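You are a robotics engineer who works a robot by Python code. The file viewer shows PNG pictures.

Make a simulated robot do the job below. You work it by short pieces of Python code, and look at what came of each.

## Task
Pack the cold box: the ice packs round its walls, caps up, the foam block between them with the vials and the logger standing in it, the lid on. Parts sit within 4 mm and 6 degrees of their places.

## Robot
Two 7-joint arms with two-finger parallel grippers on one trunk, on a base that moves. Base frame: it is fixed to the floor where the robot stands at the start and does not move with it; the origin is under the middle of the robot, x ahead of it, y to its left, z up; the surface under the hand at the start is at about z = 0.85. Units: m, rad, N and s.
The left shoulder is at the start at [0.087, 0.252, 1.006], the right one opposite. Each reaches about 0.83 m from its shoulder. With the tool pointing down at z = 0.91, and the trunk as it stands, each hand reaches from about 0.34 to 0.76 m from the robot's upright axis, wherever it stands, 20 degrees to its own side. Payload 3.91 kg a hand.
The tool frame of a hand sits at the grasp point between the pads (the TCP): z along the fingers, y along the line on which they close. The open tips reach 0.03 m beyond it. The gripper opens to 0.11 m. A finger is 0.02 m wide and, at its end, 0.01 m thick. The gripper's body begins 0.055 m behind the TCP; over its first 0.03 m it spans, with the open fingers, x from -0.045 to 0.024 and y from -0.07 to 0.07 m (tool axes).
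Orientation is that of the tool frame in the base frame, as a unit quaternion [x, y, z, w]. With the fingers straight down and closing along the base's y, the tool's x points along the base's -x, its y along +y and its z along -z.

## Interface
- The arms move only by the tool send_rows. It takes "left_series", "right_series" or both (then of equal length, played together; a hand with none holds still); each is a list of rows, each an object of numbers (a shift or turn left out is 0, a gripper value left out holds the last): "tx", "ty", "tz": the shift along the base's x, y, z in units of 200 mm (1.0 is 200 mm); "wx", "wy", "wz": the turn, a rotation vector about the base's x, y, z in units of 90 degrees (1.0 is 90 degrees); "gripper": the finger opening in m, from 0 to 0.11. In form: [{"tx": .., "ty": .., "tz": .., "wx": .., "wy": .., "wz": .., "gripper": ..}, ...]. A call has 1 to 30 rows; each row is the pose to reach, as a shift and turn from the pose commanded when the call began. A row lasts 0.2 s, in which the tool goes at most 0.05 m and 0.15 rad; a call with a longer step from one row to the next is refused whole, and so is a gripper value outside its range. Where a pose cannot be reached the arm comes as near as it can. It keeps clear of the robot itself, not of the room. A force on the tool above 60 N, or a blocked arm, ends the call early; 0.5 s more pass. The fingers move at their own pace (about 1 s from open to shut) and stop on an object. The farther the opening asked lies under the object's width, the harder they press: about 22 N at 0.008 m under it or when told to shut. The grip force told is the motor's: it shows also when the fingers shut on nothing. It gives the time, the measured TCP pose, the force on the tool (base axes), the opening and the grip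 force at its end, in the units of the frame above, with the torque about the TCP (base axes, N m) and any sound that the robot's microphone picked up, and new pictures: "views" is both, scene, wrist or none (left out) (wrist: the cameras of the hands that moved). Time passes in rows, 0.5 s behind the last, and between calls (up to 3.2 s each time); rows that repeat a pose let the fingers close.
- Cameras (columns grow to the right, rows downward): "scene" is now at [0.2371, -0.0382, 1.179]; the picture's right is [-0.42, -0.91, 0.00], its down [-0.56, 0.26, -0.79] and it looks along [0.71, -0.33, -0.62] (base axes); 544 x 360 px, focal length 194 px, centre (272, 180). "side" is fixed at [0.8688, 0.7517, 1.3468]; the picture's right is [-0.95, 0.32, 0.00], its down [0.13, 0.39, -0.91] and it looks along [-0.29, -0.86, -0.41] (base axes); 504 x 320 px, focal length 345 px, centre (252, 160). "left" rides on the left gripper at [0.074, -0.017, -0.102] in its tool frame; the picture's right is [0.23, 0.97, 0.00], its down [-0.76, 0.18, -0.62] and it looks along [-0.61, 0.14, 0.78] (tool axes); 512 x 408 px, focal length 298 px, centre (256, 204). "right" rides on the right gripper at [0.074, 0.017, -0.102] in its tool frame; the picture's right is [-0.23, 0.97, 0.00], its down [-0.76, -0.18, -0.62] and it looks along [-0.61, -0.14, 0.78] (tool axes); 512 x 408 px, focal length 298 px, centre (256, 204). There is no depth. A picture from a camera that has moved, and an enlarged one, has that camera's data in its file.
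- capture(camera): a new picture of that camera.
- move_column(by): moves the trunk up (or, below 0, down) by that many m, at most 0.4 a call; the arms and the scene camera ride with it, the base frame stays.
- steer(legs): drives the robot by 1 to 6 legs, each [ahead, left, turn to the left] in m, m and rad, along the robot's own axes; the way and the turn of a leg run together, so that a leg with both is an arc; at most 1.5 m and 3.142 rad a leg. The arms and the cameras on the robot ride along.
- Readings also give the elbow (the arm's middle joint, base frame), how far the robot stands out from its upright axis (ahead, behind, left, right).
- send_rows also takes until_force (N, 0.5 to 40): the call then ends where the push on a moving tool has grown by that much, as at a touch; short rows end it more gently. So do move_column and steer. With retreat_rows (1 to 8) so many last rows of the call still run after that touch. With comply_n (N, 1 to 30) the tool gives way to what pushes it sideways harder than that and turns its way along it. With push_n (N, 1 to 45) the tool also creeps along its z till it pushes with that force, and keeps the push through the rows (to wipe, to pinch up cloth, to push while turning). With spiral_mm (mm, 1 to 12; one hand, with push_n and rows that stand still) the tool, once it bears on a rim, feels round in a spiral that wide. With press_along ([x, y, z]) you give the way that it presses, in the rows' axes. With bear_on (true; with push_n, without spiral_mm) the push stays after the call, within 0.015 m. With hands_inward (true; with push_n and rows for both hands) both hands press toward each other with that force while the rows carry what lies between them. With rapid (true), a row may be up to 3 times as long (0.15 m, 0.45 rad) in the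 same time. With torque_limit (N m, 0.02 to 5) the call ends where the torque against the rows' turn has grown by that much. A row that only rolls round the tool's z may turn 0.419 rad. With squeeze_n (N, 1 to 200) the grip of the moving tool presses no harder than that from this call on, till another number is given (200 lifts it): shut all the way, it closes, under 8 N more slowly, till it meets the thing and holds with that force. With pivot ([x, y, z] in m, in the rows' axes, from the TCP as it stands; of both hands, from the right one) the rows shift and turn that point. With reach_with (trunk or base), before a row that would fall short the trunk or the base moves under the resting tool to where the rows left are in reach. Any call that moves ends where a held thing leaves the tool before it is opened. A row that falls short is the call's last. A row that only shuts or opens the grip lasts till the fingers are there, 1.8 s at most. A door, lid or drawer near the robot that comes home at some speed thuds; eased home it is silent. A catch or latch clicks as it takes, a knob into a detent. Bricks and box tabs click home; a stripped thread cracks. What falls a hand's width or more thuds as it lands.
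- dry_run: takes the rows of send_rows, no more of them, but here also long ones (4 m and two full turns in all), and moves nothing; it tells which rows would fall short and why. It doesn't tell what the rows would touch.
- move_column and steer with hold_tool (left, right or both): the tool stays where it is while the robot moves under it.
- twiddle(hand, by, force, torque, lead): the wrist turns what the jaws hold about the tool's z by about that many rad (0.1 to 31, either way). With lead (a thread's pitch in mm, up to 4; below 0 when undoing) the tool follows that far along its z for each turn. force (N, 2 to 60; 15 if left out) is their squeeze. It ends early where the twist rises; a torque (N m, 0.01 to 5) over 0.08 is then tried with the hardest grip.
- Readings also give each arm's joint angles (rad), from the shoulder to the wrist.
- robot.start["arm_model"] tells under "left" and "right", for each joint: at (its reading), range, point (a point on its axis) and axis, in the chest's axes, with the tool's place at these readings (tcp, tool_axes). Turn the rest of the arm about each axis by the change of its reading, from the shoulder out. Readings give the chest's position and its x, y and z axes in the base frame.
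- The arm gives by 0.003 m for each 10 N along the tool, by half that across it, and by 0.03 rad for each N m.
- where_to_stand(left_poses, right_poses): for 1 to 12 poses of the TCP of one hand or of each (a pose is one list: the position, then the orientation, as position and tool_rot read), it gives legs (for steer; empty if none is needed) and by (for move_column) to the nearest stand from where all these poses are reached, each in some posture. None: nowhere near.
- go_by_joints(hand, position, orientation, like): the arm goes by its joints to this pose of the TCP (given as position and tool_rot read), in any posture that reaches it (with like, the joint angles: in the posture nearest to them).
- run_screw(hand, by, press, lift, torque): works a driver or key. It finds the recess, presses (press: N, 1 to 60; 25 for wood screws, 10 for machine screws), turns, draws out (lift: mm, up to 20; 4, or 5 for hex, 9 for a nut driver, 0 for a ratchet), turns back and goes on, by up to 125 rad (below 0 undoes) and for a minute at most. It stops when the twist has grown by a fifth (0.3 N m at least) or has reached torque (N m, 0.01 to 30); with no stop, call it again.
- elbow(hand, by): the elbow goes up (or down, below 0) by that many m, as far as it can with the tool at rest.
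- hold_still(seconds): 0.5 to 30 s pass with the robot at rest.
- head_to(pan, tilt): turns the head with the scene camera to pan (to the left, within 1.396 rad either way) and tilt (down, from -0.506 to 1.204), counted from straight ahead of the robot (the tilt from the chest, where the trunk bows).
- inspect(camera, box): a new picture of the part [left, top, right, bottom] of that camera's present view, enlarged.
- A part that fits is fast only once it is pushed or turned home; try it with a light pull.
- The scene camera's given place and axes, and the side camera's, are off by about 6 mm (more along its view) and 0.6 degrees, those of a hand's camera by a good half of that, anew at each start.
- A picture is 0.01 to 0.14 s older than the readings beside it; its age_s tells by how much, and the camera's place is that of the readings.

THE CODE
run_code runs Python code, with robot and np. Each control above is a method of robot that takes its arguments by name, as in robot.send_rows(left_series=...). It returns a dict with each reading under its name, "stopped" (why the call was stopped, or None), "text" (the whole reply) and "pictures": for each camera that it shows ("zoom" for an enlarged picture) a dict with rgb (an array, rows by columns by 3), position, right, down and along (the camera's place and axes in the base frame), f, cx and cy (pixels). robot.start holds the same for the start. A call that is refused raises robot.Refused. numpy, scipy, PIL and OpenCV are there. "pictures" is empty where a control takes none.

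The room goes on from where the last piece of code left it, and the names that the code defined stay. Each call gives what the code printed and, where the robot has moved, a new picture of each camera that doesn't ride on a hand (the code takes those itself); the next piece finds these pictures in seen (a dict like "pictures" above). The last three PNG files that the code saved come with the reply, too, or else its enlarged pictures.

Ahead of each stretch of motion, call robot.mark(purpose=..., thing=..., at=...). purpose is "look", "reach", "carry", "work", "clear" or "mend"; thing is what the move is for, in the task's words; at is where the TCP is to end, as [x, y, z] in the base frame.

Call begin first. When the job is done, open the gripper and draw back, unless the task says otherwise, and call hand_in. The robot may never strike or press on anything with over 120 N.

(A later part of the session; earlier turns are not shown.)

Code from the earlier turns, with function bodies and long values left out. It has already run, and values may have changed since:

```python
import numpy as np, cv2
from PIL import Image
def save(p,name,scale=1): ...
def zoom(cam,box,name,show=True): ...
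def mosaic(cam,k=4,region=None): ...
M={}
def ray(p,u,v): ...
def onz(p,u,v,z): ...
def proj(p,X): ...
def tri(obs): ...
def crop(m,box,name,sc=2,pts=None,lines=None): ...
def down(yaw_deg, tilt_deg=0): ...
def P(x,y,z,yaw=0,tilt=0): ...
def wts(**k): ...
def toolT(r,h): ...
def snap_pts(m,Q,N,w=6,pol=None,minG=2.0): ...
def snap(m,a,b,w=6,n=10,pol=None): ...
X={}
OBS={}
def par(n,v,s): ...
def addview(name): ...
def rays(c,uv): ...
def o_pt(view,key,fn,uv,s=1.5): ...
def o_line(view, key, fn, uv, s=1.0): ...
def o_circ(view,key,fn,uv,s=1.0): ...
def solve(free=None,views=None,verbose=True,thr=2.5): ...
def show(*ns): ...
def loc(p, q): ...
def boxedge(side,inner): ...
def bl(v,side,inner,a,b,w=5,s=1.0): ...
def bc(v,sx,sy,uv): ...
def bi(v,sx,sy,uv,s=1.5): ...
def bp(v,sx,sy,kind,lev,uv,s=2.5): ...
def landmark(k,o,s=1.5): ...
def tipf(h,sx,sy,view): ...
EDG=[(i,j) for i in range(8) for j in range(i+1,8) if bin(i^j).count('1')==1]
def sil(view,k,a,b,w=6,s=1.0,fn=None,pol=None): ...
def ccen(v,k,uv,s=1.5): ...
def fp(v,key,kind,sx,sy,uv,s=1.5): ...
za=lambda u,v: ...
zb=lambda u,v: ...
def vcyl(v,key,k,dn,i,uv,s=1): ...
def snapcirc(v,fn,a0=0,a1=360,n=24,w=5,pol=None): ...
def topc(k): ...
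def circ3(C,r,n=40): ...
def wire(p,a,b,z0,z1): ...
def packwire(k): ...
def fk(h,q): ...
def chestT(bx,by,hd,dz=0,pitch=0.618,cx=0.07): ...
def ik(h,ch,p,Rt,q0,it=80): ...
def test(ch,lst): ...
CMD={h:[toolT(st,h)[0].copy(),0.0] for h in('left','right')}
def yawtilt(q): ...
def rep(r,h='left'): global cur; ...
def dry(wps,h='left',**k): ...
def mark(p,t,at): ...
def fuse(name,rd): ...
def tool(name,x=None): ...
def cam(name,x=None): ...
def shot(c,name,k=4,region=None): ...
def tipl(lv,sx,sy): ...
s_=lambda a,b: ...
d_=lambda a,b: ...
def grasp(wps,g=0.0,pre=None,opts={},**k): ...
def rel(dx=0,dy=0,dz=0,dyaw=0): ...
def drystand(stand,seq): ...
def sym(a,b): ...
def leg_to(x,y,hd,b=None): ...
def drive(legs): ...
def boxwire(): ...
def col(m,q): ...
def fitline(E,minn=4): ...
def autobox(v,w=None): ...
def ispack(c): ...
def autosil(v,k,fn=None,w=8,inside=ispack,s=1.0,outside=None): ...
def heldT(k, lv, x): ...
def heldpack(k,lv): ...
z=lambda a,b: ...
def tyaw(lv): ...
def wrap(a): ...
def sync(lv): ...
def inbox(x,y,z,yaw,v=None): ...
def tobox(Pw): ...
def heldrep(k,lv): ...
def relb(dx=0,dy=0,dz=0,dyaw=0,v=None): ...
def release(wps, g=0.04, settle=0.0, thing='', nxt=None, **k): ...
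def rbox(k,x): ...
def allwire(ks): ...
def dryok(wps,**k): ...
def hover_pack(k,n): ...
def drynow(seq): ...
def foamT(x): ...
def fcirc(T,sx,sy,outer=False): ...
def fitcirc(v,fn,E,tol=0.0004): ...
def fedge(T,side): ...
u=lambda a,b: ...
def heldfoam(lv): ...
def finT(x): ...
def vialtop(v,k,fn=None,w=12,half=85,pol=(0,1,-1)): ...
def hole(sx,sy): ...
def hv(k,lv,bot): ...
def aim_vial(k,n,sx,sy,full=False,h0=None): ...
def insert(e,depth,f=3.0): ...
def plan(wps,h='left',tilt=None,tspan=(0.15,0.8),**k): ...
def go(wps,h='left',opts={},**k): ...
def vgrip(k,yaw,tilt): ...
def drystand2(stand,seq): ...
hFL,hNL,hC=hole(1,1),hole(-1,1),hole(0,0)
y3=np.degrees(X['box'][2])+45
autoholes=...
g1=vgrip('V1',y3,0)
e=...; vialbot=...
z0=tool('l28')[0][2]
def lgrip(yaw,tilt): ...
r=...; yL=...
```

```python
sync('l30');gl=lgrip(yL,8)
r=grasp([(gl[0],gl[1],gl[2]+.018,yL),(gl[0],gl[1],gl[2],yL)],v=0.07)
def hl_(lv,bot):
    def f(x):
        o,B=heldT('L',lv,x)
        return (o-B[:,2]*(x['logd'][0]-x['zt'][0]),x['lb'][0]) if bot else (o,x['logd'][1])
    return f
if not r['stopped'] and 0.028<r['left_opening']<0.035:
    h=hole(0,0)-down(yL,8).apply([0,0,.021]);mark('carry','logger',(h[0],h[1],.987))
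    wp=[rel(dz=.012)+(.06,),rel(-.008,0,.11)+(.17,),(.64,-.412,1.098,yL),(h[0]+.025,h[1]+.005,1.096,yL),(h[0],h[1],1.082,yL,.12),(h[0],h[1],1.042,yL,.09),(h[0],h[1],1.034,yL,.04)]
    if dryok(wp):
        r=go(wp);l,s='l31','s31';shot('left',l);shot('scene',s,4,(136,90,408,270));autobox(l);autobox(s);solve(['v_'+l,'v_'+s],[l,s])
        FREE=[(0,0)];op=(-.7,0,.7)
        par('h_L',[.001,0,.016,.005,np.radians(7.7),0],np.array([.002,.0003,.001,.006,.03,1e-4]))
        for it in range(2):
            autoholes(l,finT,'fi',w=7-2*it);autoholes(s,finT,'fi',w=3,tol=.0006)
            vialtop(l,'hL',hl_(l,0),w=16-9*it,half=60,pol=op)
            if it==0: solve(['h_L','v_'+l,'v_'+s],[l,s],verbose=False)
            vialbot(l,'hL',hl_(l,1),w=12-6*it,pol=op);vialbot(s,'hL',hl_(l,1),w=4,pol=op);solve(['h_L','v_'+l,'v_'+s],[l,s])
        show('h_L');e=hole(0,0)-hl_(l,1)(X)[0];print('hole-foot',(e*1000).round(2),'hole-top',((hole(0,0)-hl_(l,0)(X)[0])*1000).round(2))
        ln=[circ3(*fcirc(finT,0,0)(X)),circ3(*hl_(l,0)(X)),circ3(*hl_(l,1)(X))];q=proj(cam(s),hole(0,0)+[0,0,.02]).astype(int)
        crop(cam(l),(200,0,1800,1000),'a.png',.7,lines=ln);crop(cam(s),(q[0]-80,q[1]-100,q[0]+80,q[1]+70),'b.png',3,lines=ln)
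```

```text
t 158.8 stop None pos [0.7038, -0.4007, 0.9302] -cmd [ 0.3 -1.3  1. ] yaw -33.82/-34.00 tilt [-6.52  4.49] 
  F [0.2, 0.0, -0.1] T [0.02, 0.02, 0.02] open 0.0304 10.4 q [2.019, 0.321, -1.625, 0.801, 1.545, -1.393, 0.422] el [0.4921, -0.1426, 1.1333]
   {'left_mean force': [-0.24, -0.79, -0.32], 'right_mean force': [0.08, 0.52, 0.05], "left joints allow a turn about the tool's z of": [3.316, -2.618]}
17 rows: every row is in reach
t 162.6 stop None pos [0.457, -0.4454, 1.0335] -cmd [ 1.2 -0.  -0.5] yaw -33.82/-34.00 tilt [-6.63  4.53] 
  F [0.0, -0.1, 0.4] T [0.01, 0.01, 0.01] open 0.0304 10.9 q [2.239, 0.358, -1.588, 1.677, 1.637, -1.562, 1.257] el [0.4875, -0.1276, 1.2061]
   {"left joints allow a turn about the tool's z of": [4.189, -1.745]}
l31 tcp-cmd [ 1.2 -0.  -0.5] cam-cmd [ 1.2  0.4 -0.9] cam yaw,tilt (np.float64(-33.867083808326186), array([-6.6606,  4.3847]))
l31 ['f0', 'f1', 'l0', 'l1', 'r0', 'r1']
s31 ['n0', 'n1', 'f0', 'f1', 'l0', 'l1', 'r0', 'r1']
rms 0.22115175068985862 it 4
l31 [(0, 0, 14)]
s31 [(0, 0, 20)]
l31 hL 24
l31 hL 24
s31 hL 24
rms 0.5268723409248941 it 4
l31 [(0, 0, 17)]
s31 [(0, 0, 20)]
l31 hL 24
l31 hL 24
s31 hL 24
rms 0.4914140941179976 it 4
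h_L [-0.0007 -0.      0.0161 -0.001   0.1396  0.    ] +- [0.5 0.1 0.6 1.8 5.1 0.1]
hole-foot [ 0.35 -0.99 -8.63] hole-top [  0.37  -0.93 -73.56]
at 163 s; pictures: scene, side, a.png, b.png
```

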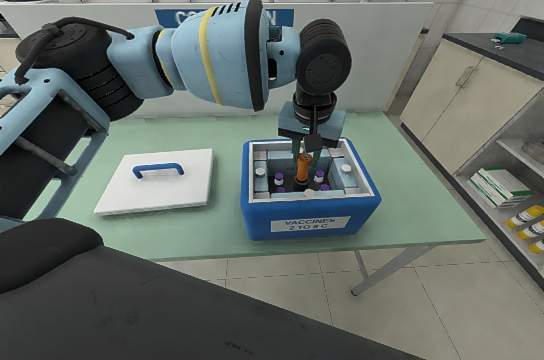

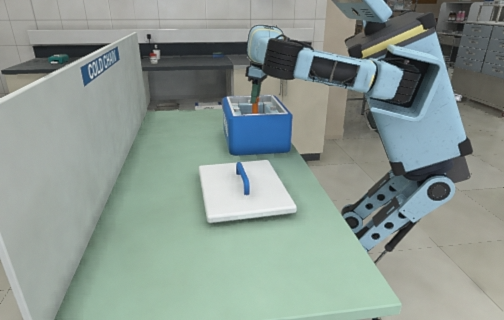

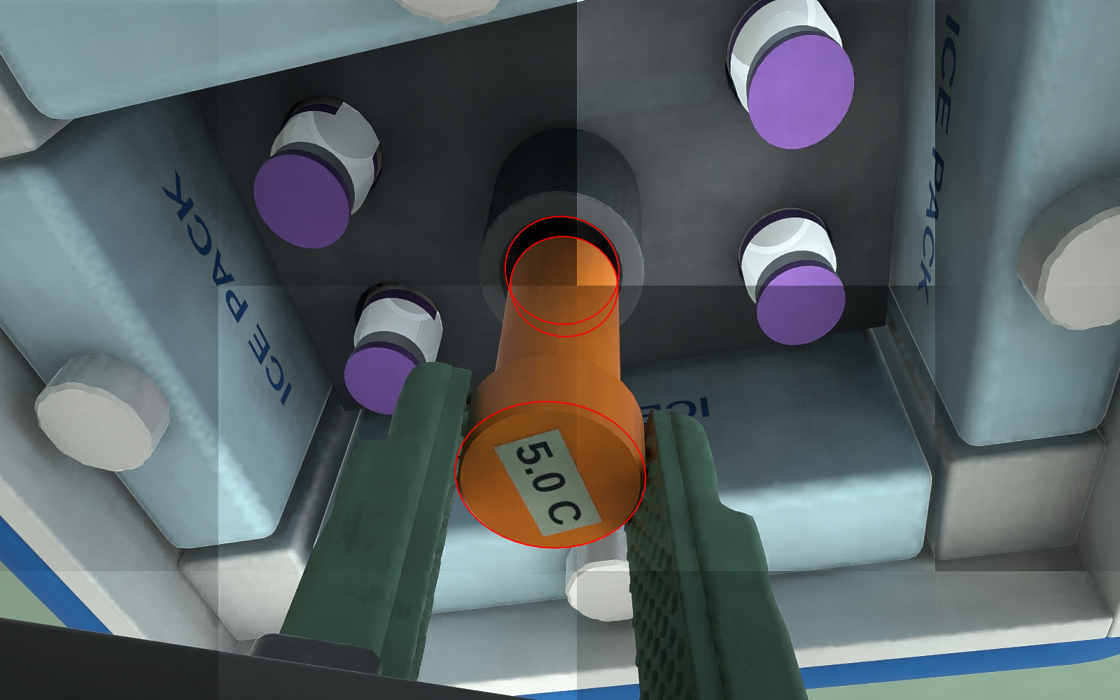

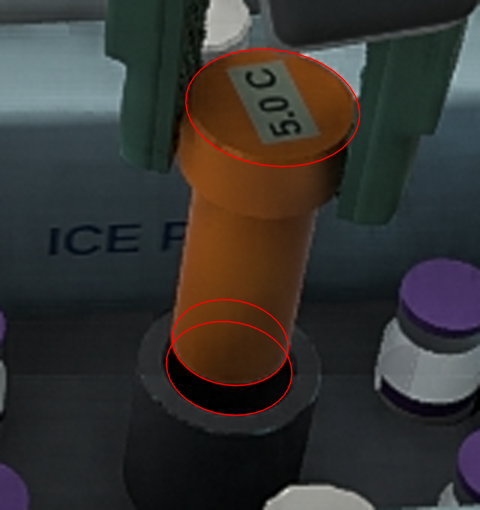

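```python
z0=tool('l31')[0][2];r=insert(e,.0378)
shot('left','l32');sync('l32');print('sunk',z0-tool('l32')[0][2]+e[2])
par('hand',[0,.908,.0075,.05],np.array([.003,.01,.003,.02]))
def bar(x): return (*loc(x['lid'],[[x['hand'][0],-.03,x['hand'][1]],[x['hand'][0],.03,x['hand'][1]]]),x['hand'][2])
for v,es in dict(scene0=[((790,686),(930,661)),((795,712),(935,686))],left0=[((470,745),(690,801)),((450,789),(680,845))],side0=[((969,662),(991,708)),((960,692),(972,720))]).items():
    for i,(a,b) in enumerate(es): o_line(v,'bar%d'%i,bar,snap(M[v],a,b,5))
def leg(s): return lambda x:(*loc(x['lid'],[[x['hand'][0],s*x['hand'][3],.87],[x['hand'][0],s*x['hand'][3],.9]]),x['hand'][2])
o_line('scene0','leg1',leg(1),np.array([(752,742),(781,742)],float),2);o_line('scene0','leg2',leg(-1),np.array([(955,700),(980,700)],float),2)
solve();show('hand','lid','lidd','zt','boxd','post')
shot('scene','s32',4,(0,90,408,270));autobox('s32');solve(['v_s32'],['s32'])
crop(cam('s32'),(340,420,1560,980),'a.png',1,lines=allwire(['lid'])+[bar(X)[:2]]);crop(cam('l32'),(500,200,1500,900),'b.png',.6)
```

```text
t 165.8 stop stopped in row 12 (left hand): the force on the tool changed by as much as was asked; the commanded pose now lies on the row's line, as far along as the tool got pos [0.4576, -0.4466, 0.9888] -cmd [ 1.5 -0.3  1.2] yaw -33.82/-34.00 tilt [-6.63  4.53] 
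  F [-0.5, -0.7, 0.1] T [0.0, 0.0, 0.0] open 0.0304 10.7 q [2.183, 0.358, -1.644, 1.695, 1.573, -1.492, 1.274] el [0.493, -0.1281, 1.1834]
   {"left joints allow a turn about the tool's z of": [4.189, -1.745], 'stopped in row 12 (left hand)': "the force on the tool changed by as much as was asked; the commanded pose now lies on the row's line, as far along as the tool got"}
STOPPED
l32 tcp-cmd [ 1.5 -0.3  1.2] cam-cmd [ 2.9 -0.   1.7] cam yaw,tilt (np.float64(-33.777123573021946), array([-6.7278,  4.4225]))
sunk 0.03539383723924183
rms 0.34772062137699233 it 4
 bad ('scene0', 'tipc') [ 2.5 -0.6]
 bad ('scene0', 'leg1') [ 6.3 -6.5]
 bad ('scene0', 'leg2') [-6.2  6.1]
hand [0.0001 0.9148 0.0078 0.0521] +- [0.3 0.5 0.1 1. ]
lid [ 0.6228 -0.0683 -0.1061] +- [0.3 0.3 1.1]
lidd [0.1128 0.1453 0.879  0.8584 0.0054] +- [0.3 0.3 0.9 0.9 1.4]
zt [0.8505] +- [0.5]
boxd [0.0949 0.1272 0.0078 0.9932] +- [0.1 0.1 0.1 0.4]
post [0.0523 0.0852 0.9688 0.8757] +- [0.3 0.3 0.5 1. ]
s32 ['n0', 'n1', 'f0', 'f1', 'l0', 'l1', 'r0', 'r1']
rms 0.093029077012797 it 4
at 166 s; pictures: scene, side, a.png, b.png
```

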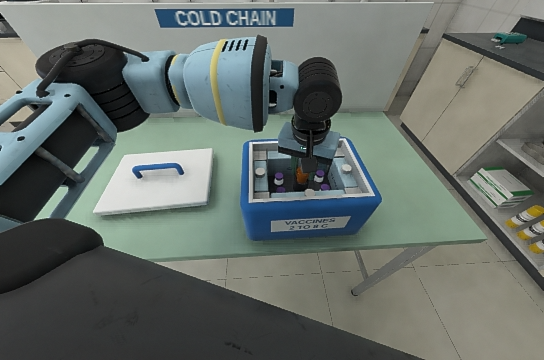

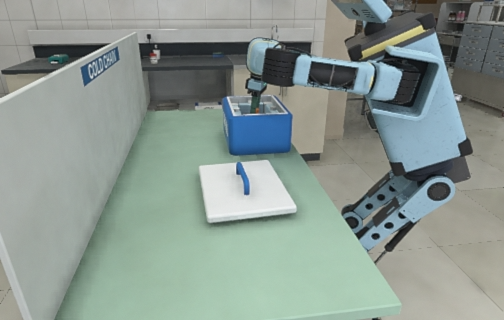

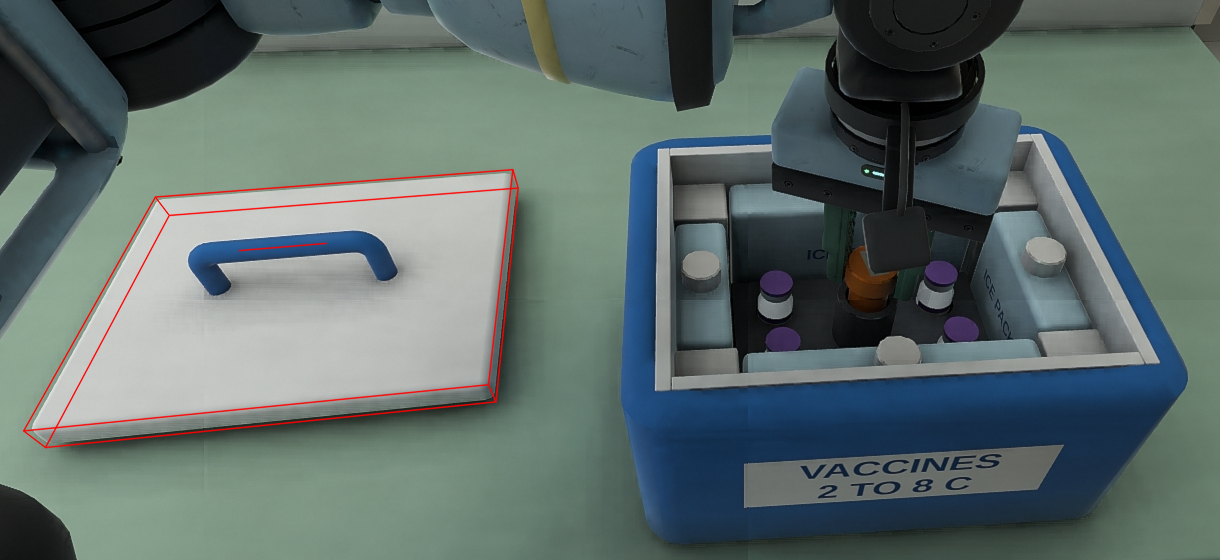

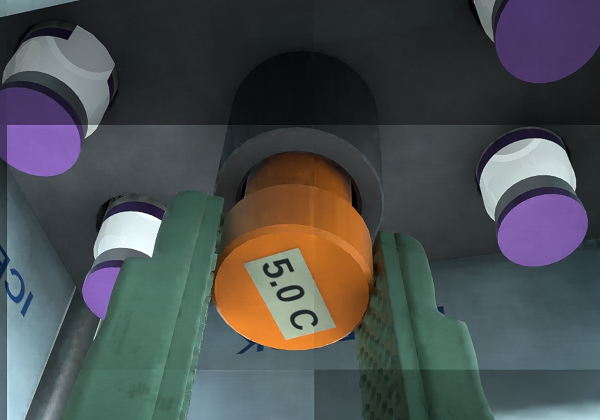

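```python
OBS.pop(('scene0','leg1'));OBS.pop(('scene0','leg2'));solve(verbose=False)
mark('clear','logger',rel(dz=.045));r=release([rel(dz=.018)+(.07,),rel(dz=.045)+(.14,)],g=.044,ramp=0.3)
ld=X['lid'];yLid=np.degrees(ld[2])-90
wp=[rel(.006,.02,.018,-4),(.58,-.19,1.04,-78),(ld[0],ld[1]-.004,.99,yLid,.18),(ld[0],ld[1],.963,yLid,.08)]
if not r['stopped'] and dryok(wp,tilt=0):
    mark('reach','lid',(ld[0],ld[1],.927));r=go(wp,tilt=0)
    shot('left','l33');shot('scene','s33',4,(0,90,408,270));autobox('s33');solve(['v_s33'],['s33'])
    crop(cam('l33'),(0,0,2048,1200),'a.png',.6,lines=allwire(['lid'])+[bar(X)[:2]])
    Hv=X['viald'][0]-X['zt'][0]
    ln=[circ3(hole(a,b)+[0,0,Hv-.0235],.0105) for a in(1,-1) for b in(1,-1)]+[circ3(hole(0,0)+[0,0,X['logd'][0]-X['zt'][0]-.037],.016)]+[circ3(loc(X['box'],[a,b,.98]),.012) for a,b in[(.0697,0),(-.0697,0),(0,.1023),(0,-.1023)]]
    crop(cam('s33'),(980,530,1530,840),'b.png',2.2,lines=ln)
```

```text
t 167.4 stop None pos [0.4568, -0.4463, 1.0345] -cmd [-1.5  0.2  0.5] yaw -33.82/-33.80 tilt [-6.63  4.53] 
  F [0.1, 0.2, 0.9] T [0.0, -0.02, -0.02] open 0.0436 0.1 q [2.239, 0.354, -1.585, 1.667, 1.635, -1.566, 1.25] el [0.4909, -0.128, 1.2024]
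   {"left joints allow a turn about the tool's z of": [4.189, -1.745]}
16 rows: every row is in reach
t 171.1 stop None pos [0.6213, -0.0677, 0.9629] -cmd [-1.5  0.6 -0.1] yaw -96.32/-96.08 tilt [0.09 0.08] 
  F [-1.0, 0.1, 0.7] T [-0.02, -0.02, -0.01] open 0.0436 0.2 q [2.068, 1.321, -1.574, 1.782, 1.587, -1.599, -0.693] el [0.4271, 0.1698, 1.144]
   {"left joints allow a turn about the tool's z of": [2.269, -3.665]}
l33 tcp-cmd [-1.5  0.6 -0.1] cam-cmd [-0.5 -0.7 -1. ] cam yaw,tilt (np.float64(-96.26449149638098), array([0.0684, 0.1013]))
s33 ['n0', 'n1', 'f0', 'f1', 'l0', 'l1', 'r0', 'r1']
rms 0.08813512642994745 it 4
at 171 s; pictures: scene, side, a.png, b.png
```

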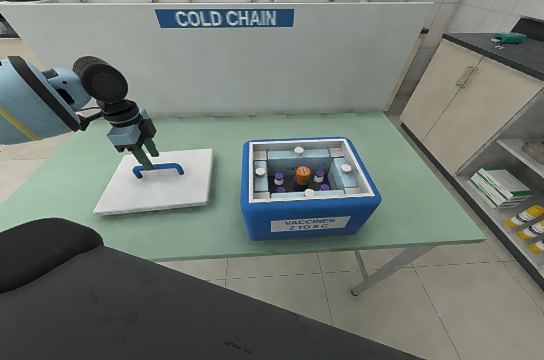

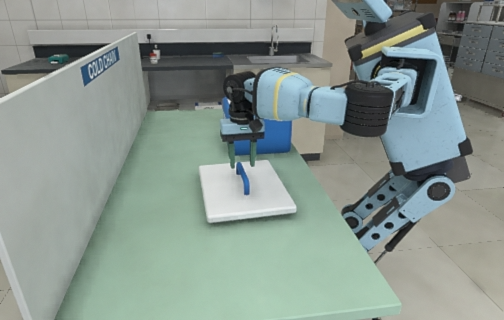

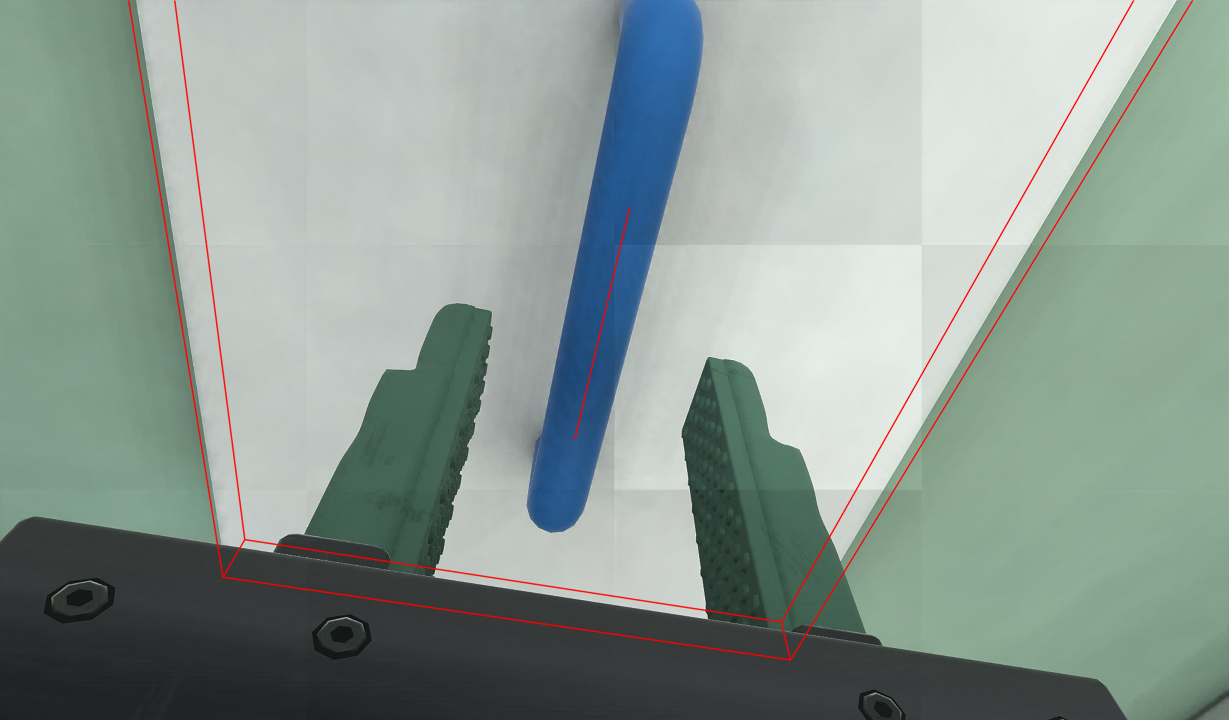

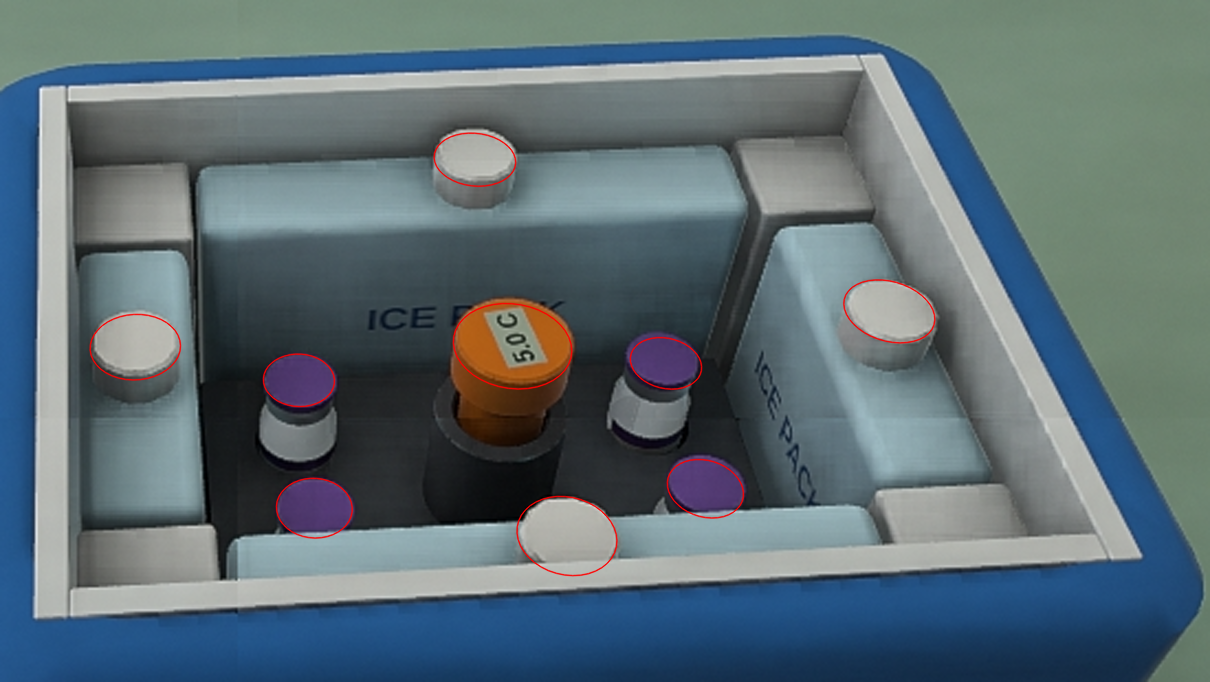

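```python
u=lambda a,b:(a/.6,b/.6)
for i,(a,b) in enumerate([((608,110),(547,410)),((687,120),(600,450))]): o_line('l33','bar%d'%i,bar,snap(M['l33'],u(*a),u(*b),8))
sil('l33','lid',u(140,25),u(217,520),w=7);sil('l33','lid',u(1162,20),u(855,535),w=7)
def iswhite(c): return (c.min(1)>70)&(c.max(1)-c.min(1)<0.1*c.max(1))
autosil('s24','lid',w=4,inside=iswhite,outside=lambda c:(c[:,1]>1.1*c[:,0])&(c[:,1]>90))
solve();show('lid','hand','lidd');print(tool('l33')[0],tyaw('l33'))
sync('l33');ld=X['lid'];yLid=np.degrees(ld[2])-90
r=grasp([(ld[0],ld[1],.948,yLid),(ld[0],ld[1],.927,yLid)],v=0.07,opts=dict(squeeze_n=200))
def heldlid(lv):
    def f(x):
        o,B=heldT('lid',lv,x);B=B@np.array([[0,-1,0],[1,0,0],[0,0,1.]]);a,b,z1,z0,r_=x['lidd'];zb_=x['hand'][1]
        return o+np.array([[i*(a-r_),j*(b-r_),z-zb_] for i in(-1,1) for j in(-1,1) for z in(z0+r_,z1-r_)])@B.T,r_
    return f
if not r['stopped'] and 0.010<r['left_opening']<0.019:
    mark('carry','lid',inbox(0,0,1.062,-90))
    wp=[rel(dz=.012)+(.05,),rel(-.008,-.015,.11)+(.15,),rel(-.025,-.055,.168,-.5)+(.16,),inbox(.006,.025,1.095,-90,.17),inbox(0,0,1.092,-90,.08),inbox(0,0,1.079,-90,.05)]
    if dryok(wp):
        r=go(wp);l,s,d='l34','s34','d34';shot('left',l);shot('scene',s,4,(136,90,408,270));shot('side',d,4,(126,0,378,160))
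        par('h_lid',[0,0,X['hand'][1]-.897,0,0,0],np.array([.001,.0003,.001,.01,.01,.004]))
        def lw(lv): Cn,_=heldlid(lv)(X);return [Cn[[i,j]] for i,j in EDG]
        crop(cam(l),(0,0,2048,1200),'a.png',.45,lines=lw(l));crop(cam(s),(900,400,1632,1000),'b.png',1.5,lines=lw(l));crop(cam(d),(860,280,1200,520),'c.png',3,lines=lw(l))
```

```text
s24 lid [(7, 3), (5, 7)]
rms 0.2790404884842086 it 4
 bad ('scene0', 'tipc') [ 2.6 -0.6]
lid [ 0.6227 -0.0683 -0.1063] +- [0.3 0.3 1. ]
hand [0.0002 0.9148 0.0079 0.05  ] +- [ 0.2  0.5  0.1 20. ]
lidd [0.1128 0.1453 0.879  0.8583 0.0056] +- [0.3 0.3 0.9 0.9 1.4]
[ 0.6224 -0.0684  0.9627] -96.26390167905323
t 173.5 stop None pos [0.6217, -0.0683, 0.9264] -cmd [-1.  -0.  -0.6] yaw -96.32/-96.09 tilt [ 0. -0.] 
  F [0.7, -0.7, 0.5] T [-0.01, 0.03, 0.02] open 0.0156 22.3 q [1.997, 1.318, -1.595, 1.777, 1.55, -1.513, -0.693] el [0.4274, 0.1723, 1.1355]
   {'left_mean force': [-0.28, 0.07, -0.12], 'right_mean force': [-0.32, -0.18, 0.07], "left joints allow a turn about the tool's z of": [2.269, -3.665]}
22 rows: every row is in reach
t 178.5 stop None pos [0.456, -0.4477, 1.0795] -cmd [-2.  -0.6  0.5] yaw -99.24/-99.34 tilt [ 0.14 -0.34] 
  F [0.0, -0.8, -4.0] T [-0.02, -0.01, 0.02] open 0.0156 22.1 q [2.279, 0.295, -1.517, 1.494, 1.799, -1.719, 0.016] el [0.4811, -0.1439, 1.2173]
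   {"left joints allow a turn about the tool's z of": [2.967, -3.316]}
l34 tcp-cmd [-2.  -0.6  0.5] cam-cmd [-0.7 -1.  -0. ] cam yaw,tilt (np.float64(-99.16029386631419), array([ 0.1713, -0.4046]))
at 179 s; pictures: scene, side, a.png, b.png, c.png
```

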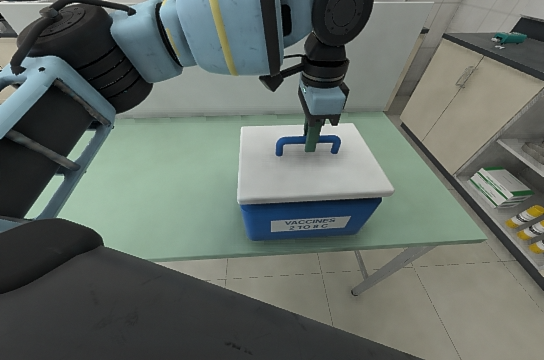

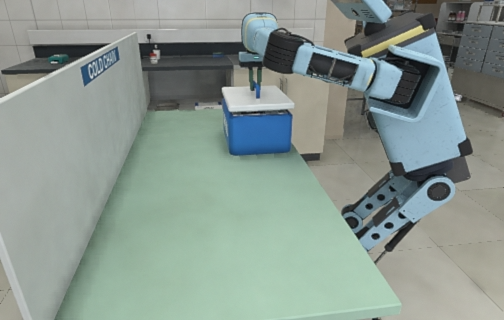

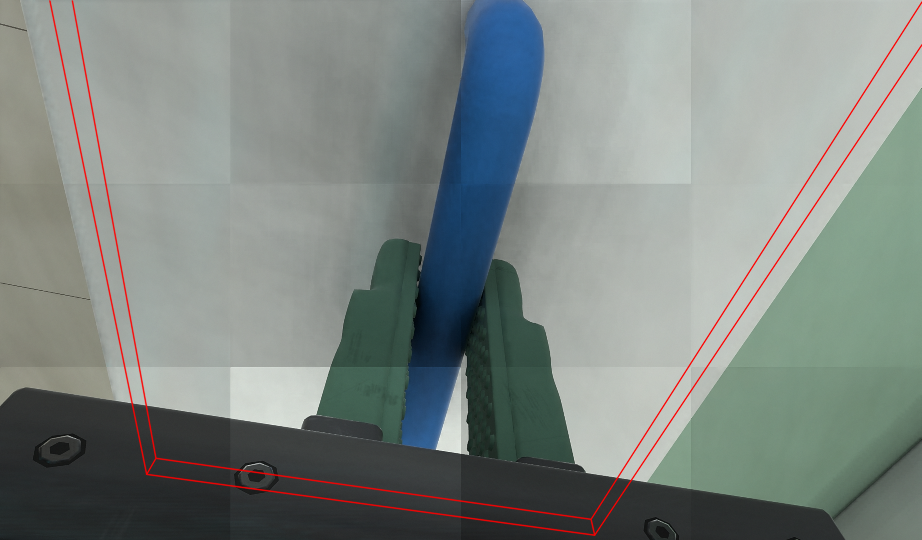

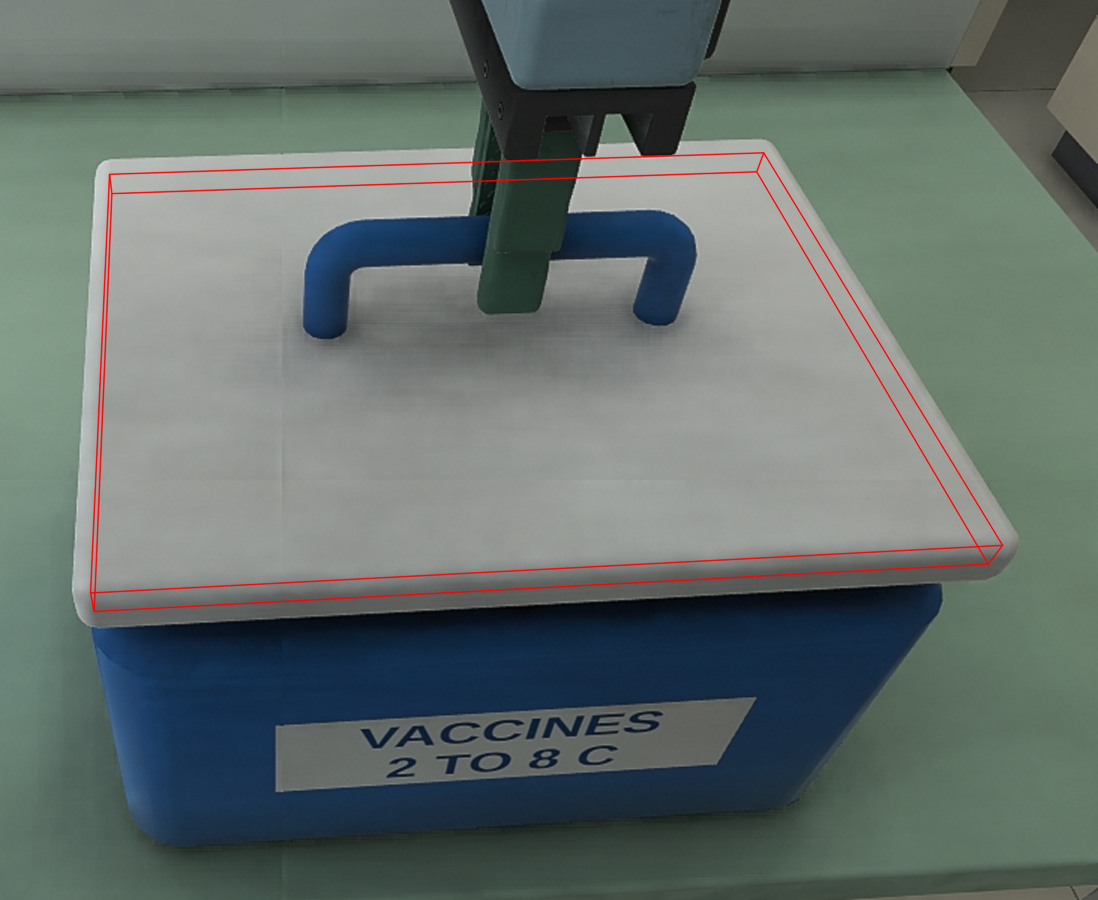

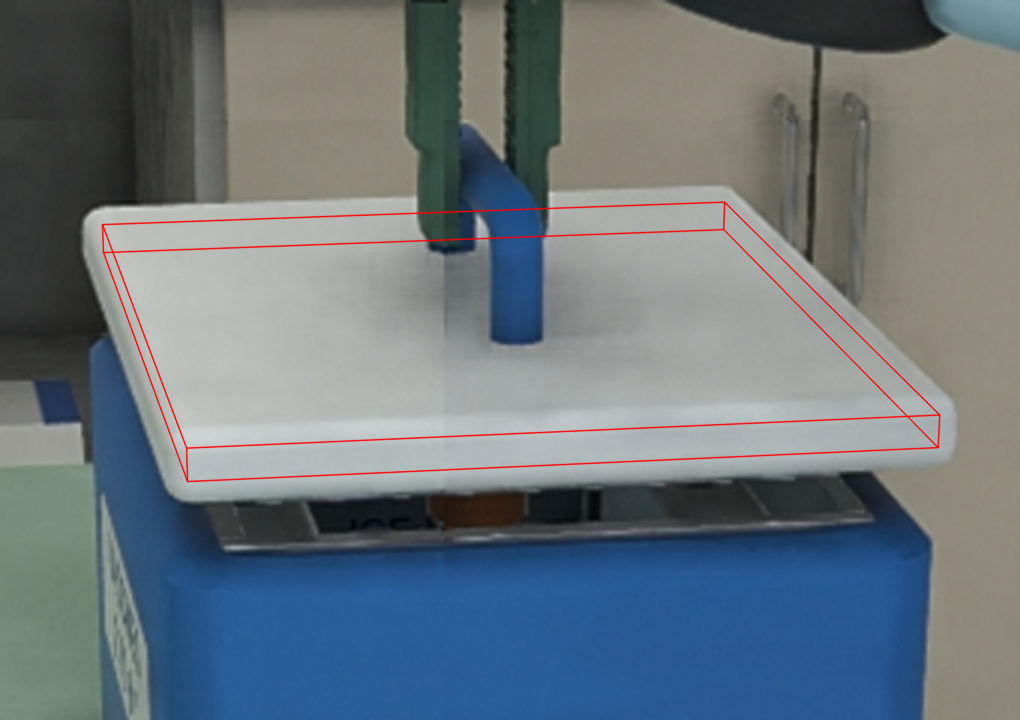

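```python
def label(v):
    m=M[v];z=lambda a,b:(900+a/1.5,400+b/1.5)
    E=[snap(m,z(*a),z(*b),5) for a,b in[((290,725),(740,698)),((290,791),(705,766)),((275,735),(275,785)),((752,705),(722,758))]]
    def ix(a,b):
        h=np.cross(np.cross([*a[0],1],[*a[1],1]),np.cross([*b[0],1],[*b[1],1]));return h[:2]/h[2]
    for k,(i,j) in dict(l1=(0,2),l2=(1,2),l3=(0,3),l4=(1,3)).items(): o_pt(v,'p_'+k,lambda x,k=k:x['p_'+k],ix(E[i],E[j]),.5)
for v in('s24','s33','s34'): label(v)
fn=heldlid('l34');z=lambda a,b:(900+a/1.5,400+b/1.5)
for a,b in[((130,159),(460,149)),((95,190),(73,570)),((790,165),(1005,515)),((120,626),(900,585))]: sil('s34','hl',z(*a),z(*b),w=5,fn=fn)
z=lambda a,b:(860+a/3,280+b/3)
for a,b in[((115,206),(400,197)),((570,191),(710,186)),((750,203),(935,387)),((100,300),(158,462)),((200,501),(920,465))]: sil('d34','hl',z(*a),z(*b),w=4,fn=fn)
z=lambda a,b:(a/.45,b/.45)
for a,b in[((28,30),(110,380)),((905,113),(660,470))]: sil('l34','hl',z(*a),z(*b),w=8,fn=fn)
solve();show('h_lid','v_l34','v_s34')
def lidrep(fn):
    Cn,r_=fn(X);q=tobox(Cn);ey=(q[[2,3,6,7]]-q[[0,1,4,5]]).mean(0);yw=np.degrees(np.arctan2(-ey[0],ey[1]));gap=(q[::2,2]-r_-X['boxd'][3])
    print('lid centre',(q[::2].mean(0)[:2]*1000).round(2),'yaw',round(yw,2),'gap at corners',(gap*1000).round(1));return q[::2].mean(0),yw,gap
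cq,yw,gap=lidrep(fn)
```

```text
rms 0.2812934401193073 it 4
 bad ('scene0', 'tipc') [ 2.6 -0.6]
h_lid [-0.0005 -0.      0.0181 -0.0003  0.001   0.0014] +- [0.7 0.2 0.5 2.  1.7 1.4]
v_l34 [ 0.0006  0.0001 -0.0004 -0.     -0.0003 -0.0003] +- [0.4 0.6 0.4 1.4 1.4 1.3]
v_s34 [-0.0001  0.0004  0.0002  0.0001 -0.0002  0.0003] +- [0.5 0.5 0.5 1.1 1.1 1.1]
lid centre [-0.82  0.09] yaw 0.2 gap at corners [16.5 18.5 15.8 17.7]
at 179 s; pictures: none, as the robot has not moved
```

```python
sync('l34')
r=go([relb(-cq[0],-cq[1],-.004,-yw,.02),relb(-cq[0],-cq[1],-.014,-yw,.02),relb(-cq[0],-cq[1],-.0205,-yw,.01)],ramp=.25,opts=dict(until_force=9))
def lidcheck(n):
    l,s,d='l%d'%n,'s%d'%n,'d%d'%n;shot('scene',s,4,(136,90,408,270));shot('side',d,4,(126,0,378,160));label(s)
    k='lp%d'%n;par(k,np.zeros(6),np.array([.01,.01,.01,.03,.03,.03]))
    def fn(x):
        a,b,z1,z0,r_=x['lidd'];B=cv2.Rodrigues(x[k][3:].copy())[0]
        q=np.array([[i*(a-r_),j*(b-r_),z] for i in(-1,1) for j in(-1,1) for z in(r_,z1-z0-r_)])@B.T+x[k][:3]+[0,0,x['boxd'][3]]
        return loc(x['box'],q),r_
    for w in(9,4):
        autosil(s,k,fn,w=w,inside=iswhite,outside=lambda c:c.max(1)>25);autosil(d,k,fn,w=w*.7,inside=iswhite,outside=lambda c:c.max(1)>25);solve([k,'v_'+s],[s,d])
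    o=lidrep(fn);crop(cam(s),(900,400,1632,1000),'a.png',1.2);crop(cam(d),(860,280,1200,520),'b.png',2.5);return o
lidcheck(35)
```

```text
t 181.0 stop stopped in row 9 (left hand): the force on the tool changed by as much as was asked; the commanded pose now lies on the row's line, as far along as the tool got pos [0.4576, -0.447, 1.0624] -cmd [-0.5  1.   4. ] yaw -99.73/-99.42 tilt [ 0.22 -0.26] 
  F [0.7, 0.2, -2.4] T [-0.14, -0.06, -0.01] open 0.0156 22.0 q [2.25, 0.304, -1.524, 1.511, 1.773, -1.696, 0.012] el [0.483, -0.1423, 1.2106]
   {"left joints allow a turn about the tool's z of": [2.967, -3.316], 'stopped in row 9 (left hand)': "the force on the tool changed by as much as was asked; the commanded pose now lies on the row's line, as far along as the tool got"}
STOPPED
s35 lp35 [(5, 7), (1, 5), (2, 0), (7, 3)]
d35 lp35 [(1, 5), (3, 1), (6, 2), (4, 6)]
rms 0.159441274002061 it 4
s35 lp35 [(5, 7), (1, 5), (2, 0), (7, 3)]
d35 lp35 [(1, 5), (3, 1), (6, 2), (4, 6)]
rms 0.15084093008371816 it 4
lid centre [ 0.79 -0.12] yaw -0.32 gap at corners [0.7 0.8 0.8 0.9]
at 181 s; pictures: scene, side, a.png, b.png
```

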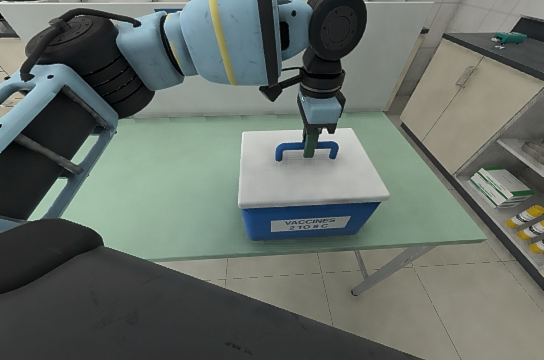

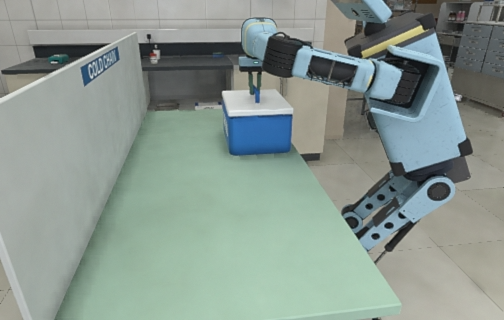

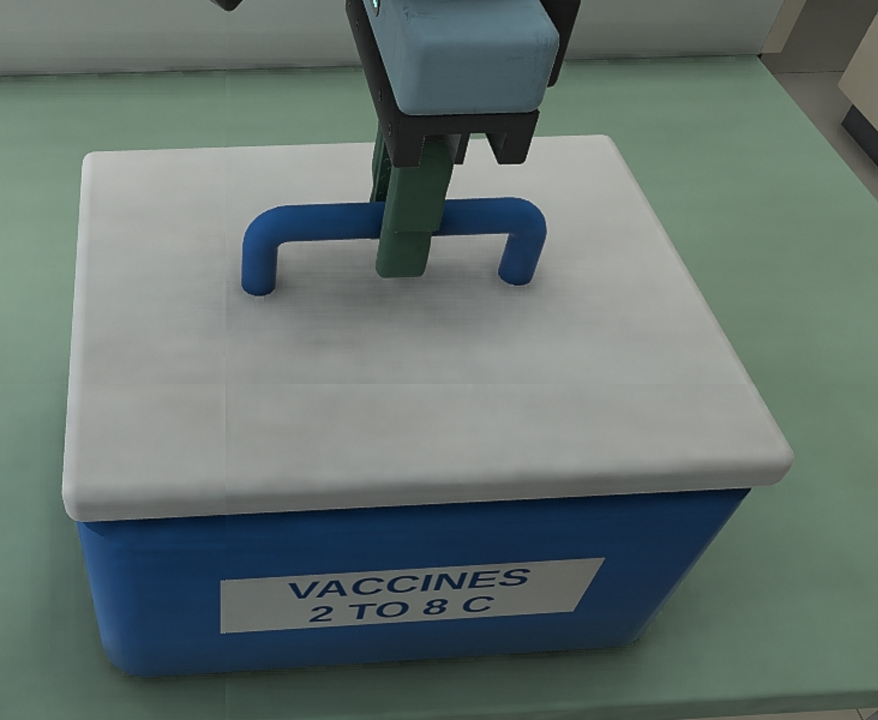

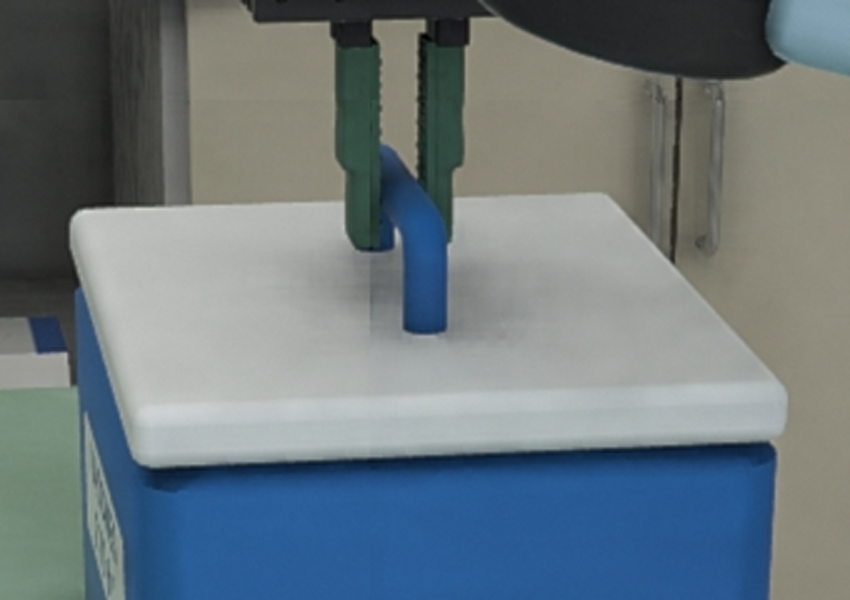

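```python
CMD['left'][0]=np.array(r['left_position']);mark('work','lid',r['left_position'])
r=robot.send_rows(left_series=[dict(tx=0.0)]*7,push_n=20);rep(r)
lidcheck(36)
```

```text
t 182.7 stop None pos [0.4574, -0.447, 1.0623] -cmd [-0.2  0.  -0.1] yaw -99.66/-99.42 tilt [-0.03 -0.32] 
  F [3.6, -0.2, 17.5] T [0.08, -0.02, -0.03] open 0.0156 22.2 q [2.248, 0.304, -1.52, 1.513, 1.766, -1.698, 0.014] el [0.483, -0.1423, 1.2106]
   {'left_mean force': [2.99, -0.22, 13.83], 'right_mean force': [-0.05, -0.02, -0.2], "left joints allow a turn about the tool's z of": [2.967, -3.316]}
s36 lp36 [(5, 7), (1, 5), (2, 0), (7, 3)]
d36 lp36 [(1, 5), (3, 1), (6, 2), (4, 6)]
rms 0.18897101237161285 it 4
s36 lp36 [(5, 7), (1, 5), (2, 0), (7, 3)]
d36 lp36 [(1, 5), (3, 1), (6, 2), (4, 6)]
rms 0.18539993282350567 it 4
lid centre [ 0.72 -0.14] yaw -0.31 gap at corners [0.7 0.7 0.8 0.8]
at 183 s; pictures: scene, side, a.png, b.png
```

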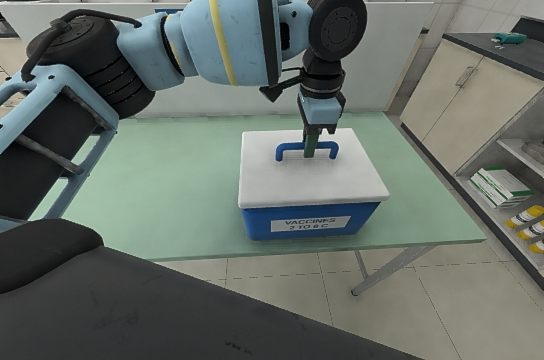

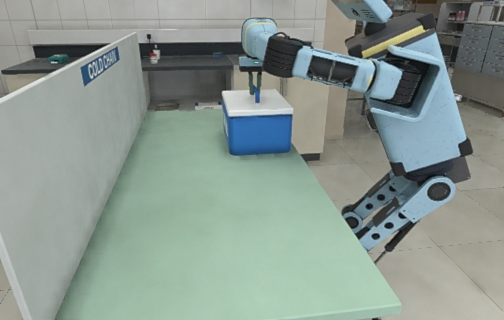

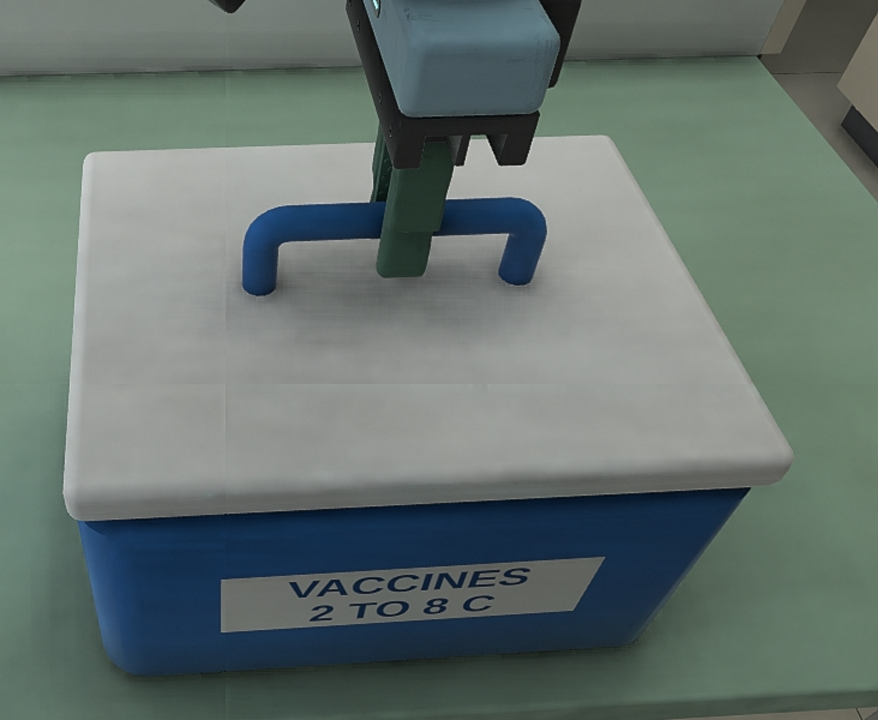

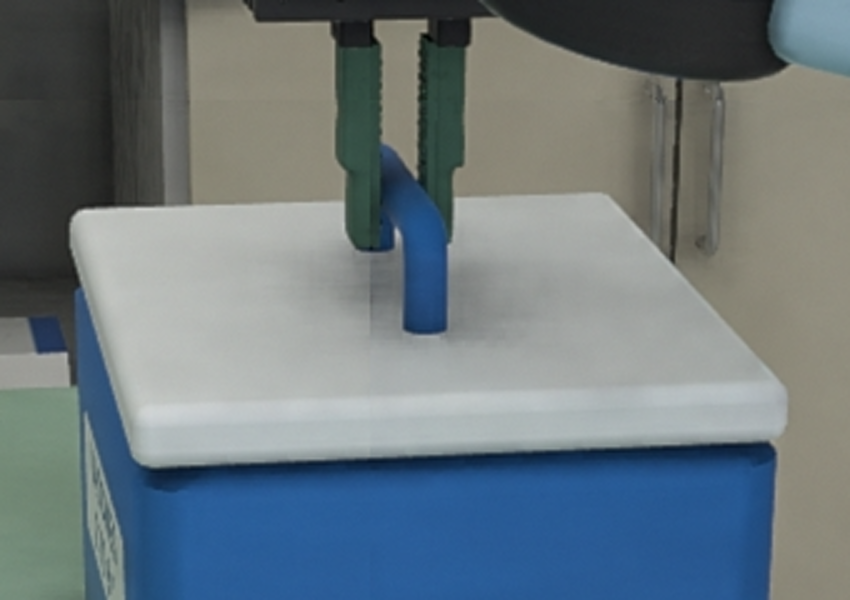

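```python
CMD['left'][0]=np.array(r['left_position'])-[0,0,.005]
mark('clear','lid',rel(0,.08,.12))
r=release([rel(dz=.055)+(.12,),rel(0,.08,.12)+(.18,)],g=.06,settle=-.004,ramp=.4)
lidcheck(37)
```

```text
t 185.4 stop None pos [0.4575, -0.3668, 1.1721] -cmd [ 0.1  0.2 -5.2] yaw -99.66/-99.42 tilt [ 0.13 -0.34] 
  F [-0.6, -0.1, 0.1] T [-0.01, 0.01, 0.03] open 0.0599 0.0 q [2.506, 0.489, -1.536, 1.621, 2.012, -1.801, -0.023] el [0.4756, -0.0683, 1.28]
   {"left joints allow a turn about the tool's z of": [2.967, -3.316]}
s37 lp37 [(5, 7), (1, 5), (2, 0), (7, 3)]
d37 lp37 [(1, 5), (3, 1), (6, 2), (4, 6)]
rms 0.18905491636858482 it 4
s37 lp37 [(5, 7), (1, 5), (2, 0), (7, 3)]
d37 lp37 [(1, 5), (3, 1), (6, 2), (4, 6)]
rms 0.18848343747810772 it 4
lid centre [ 0.75 -0.09] yaw -0.29 gap at corners [0.8 0.8 0.8 0.8]
at 185 s; pictures: scene, side, a.png, b.png
```

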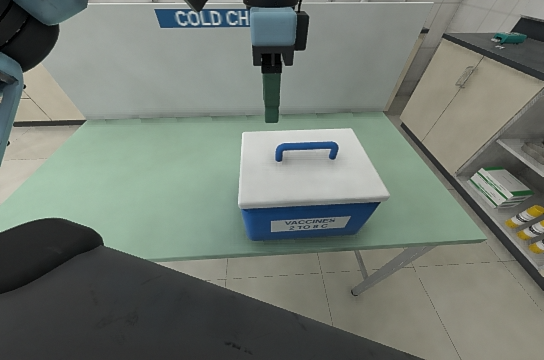

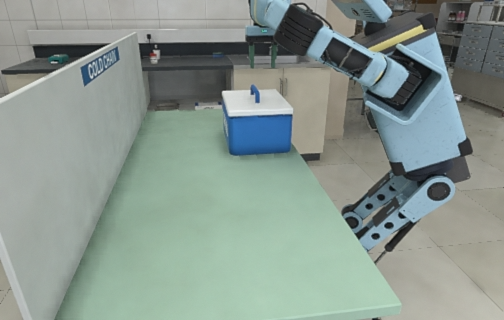

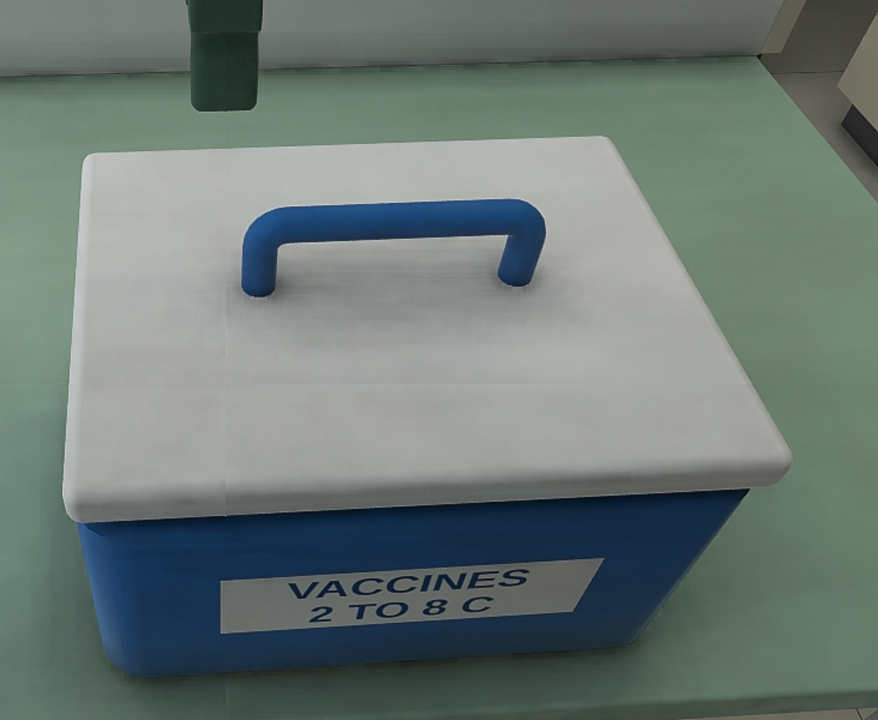

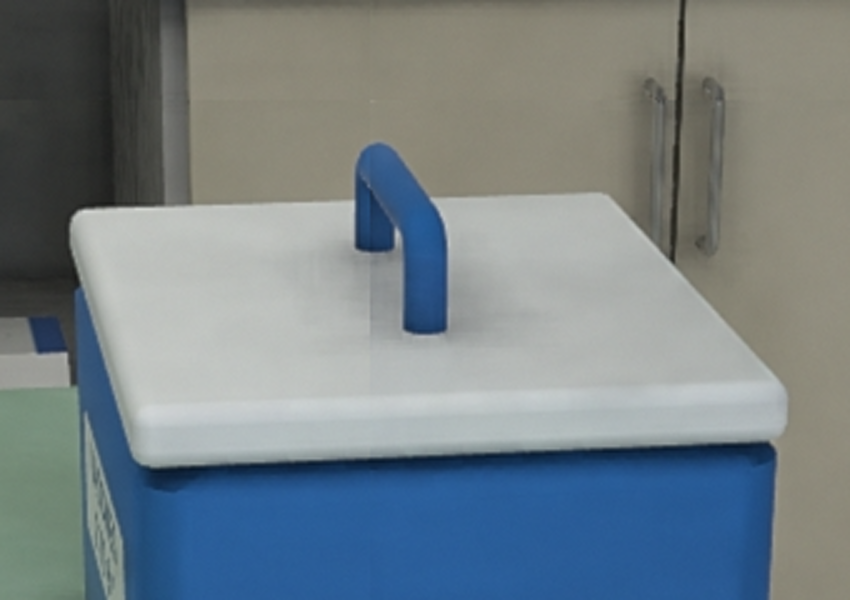

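Request:
hand_in()

```text
Handed in.
```

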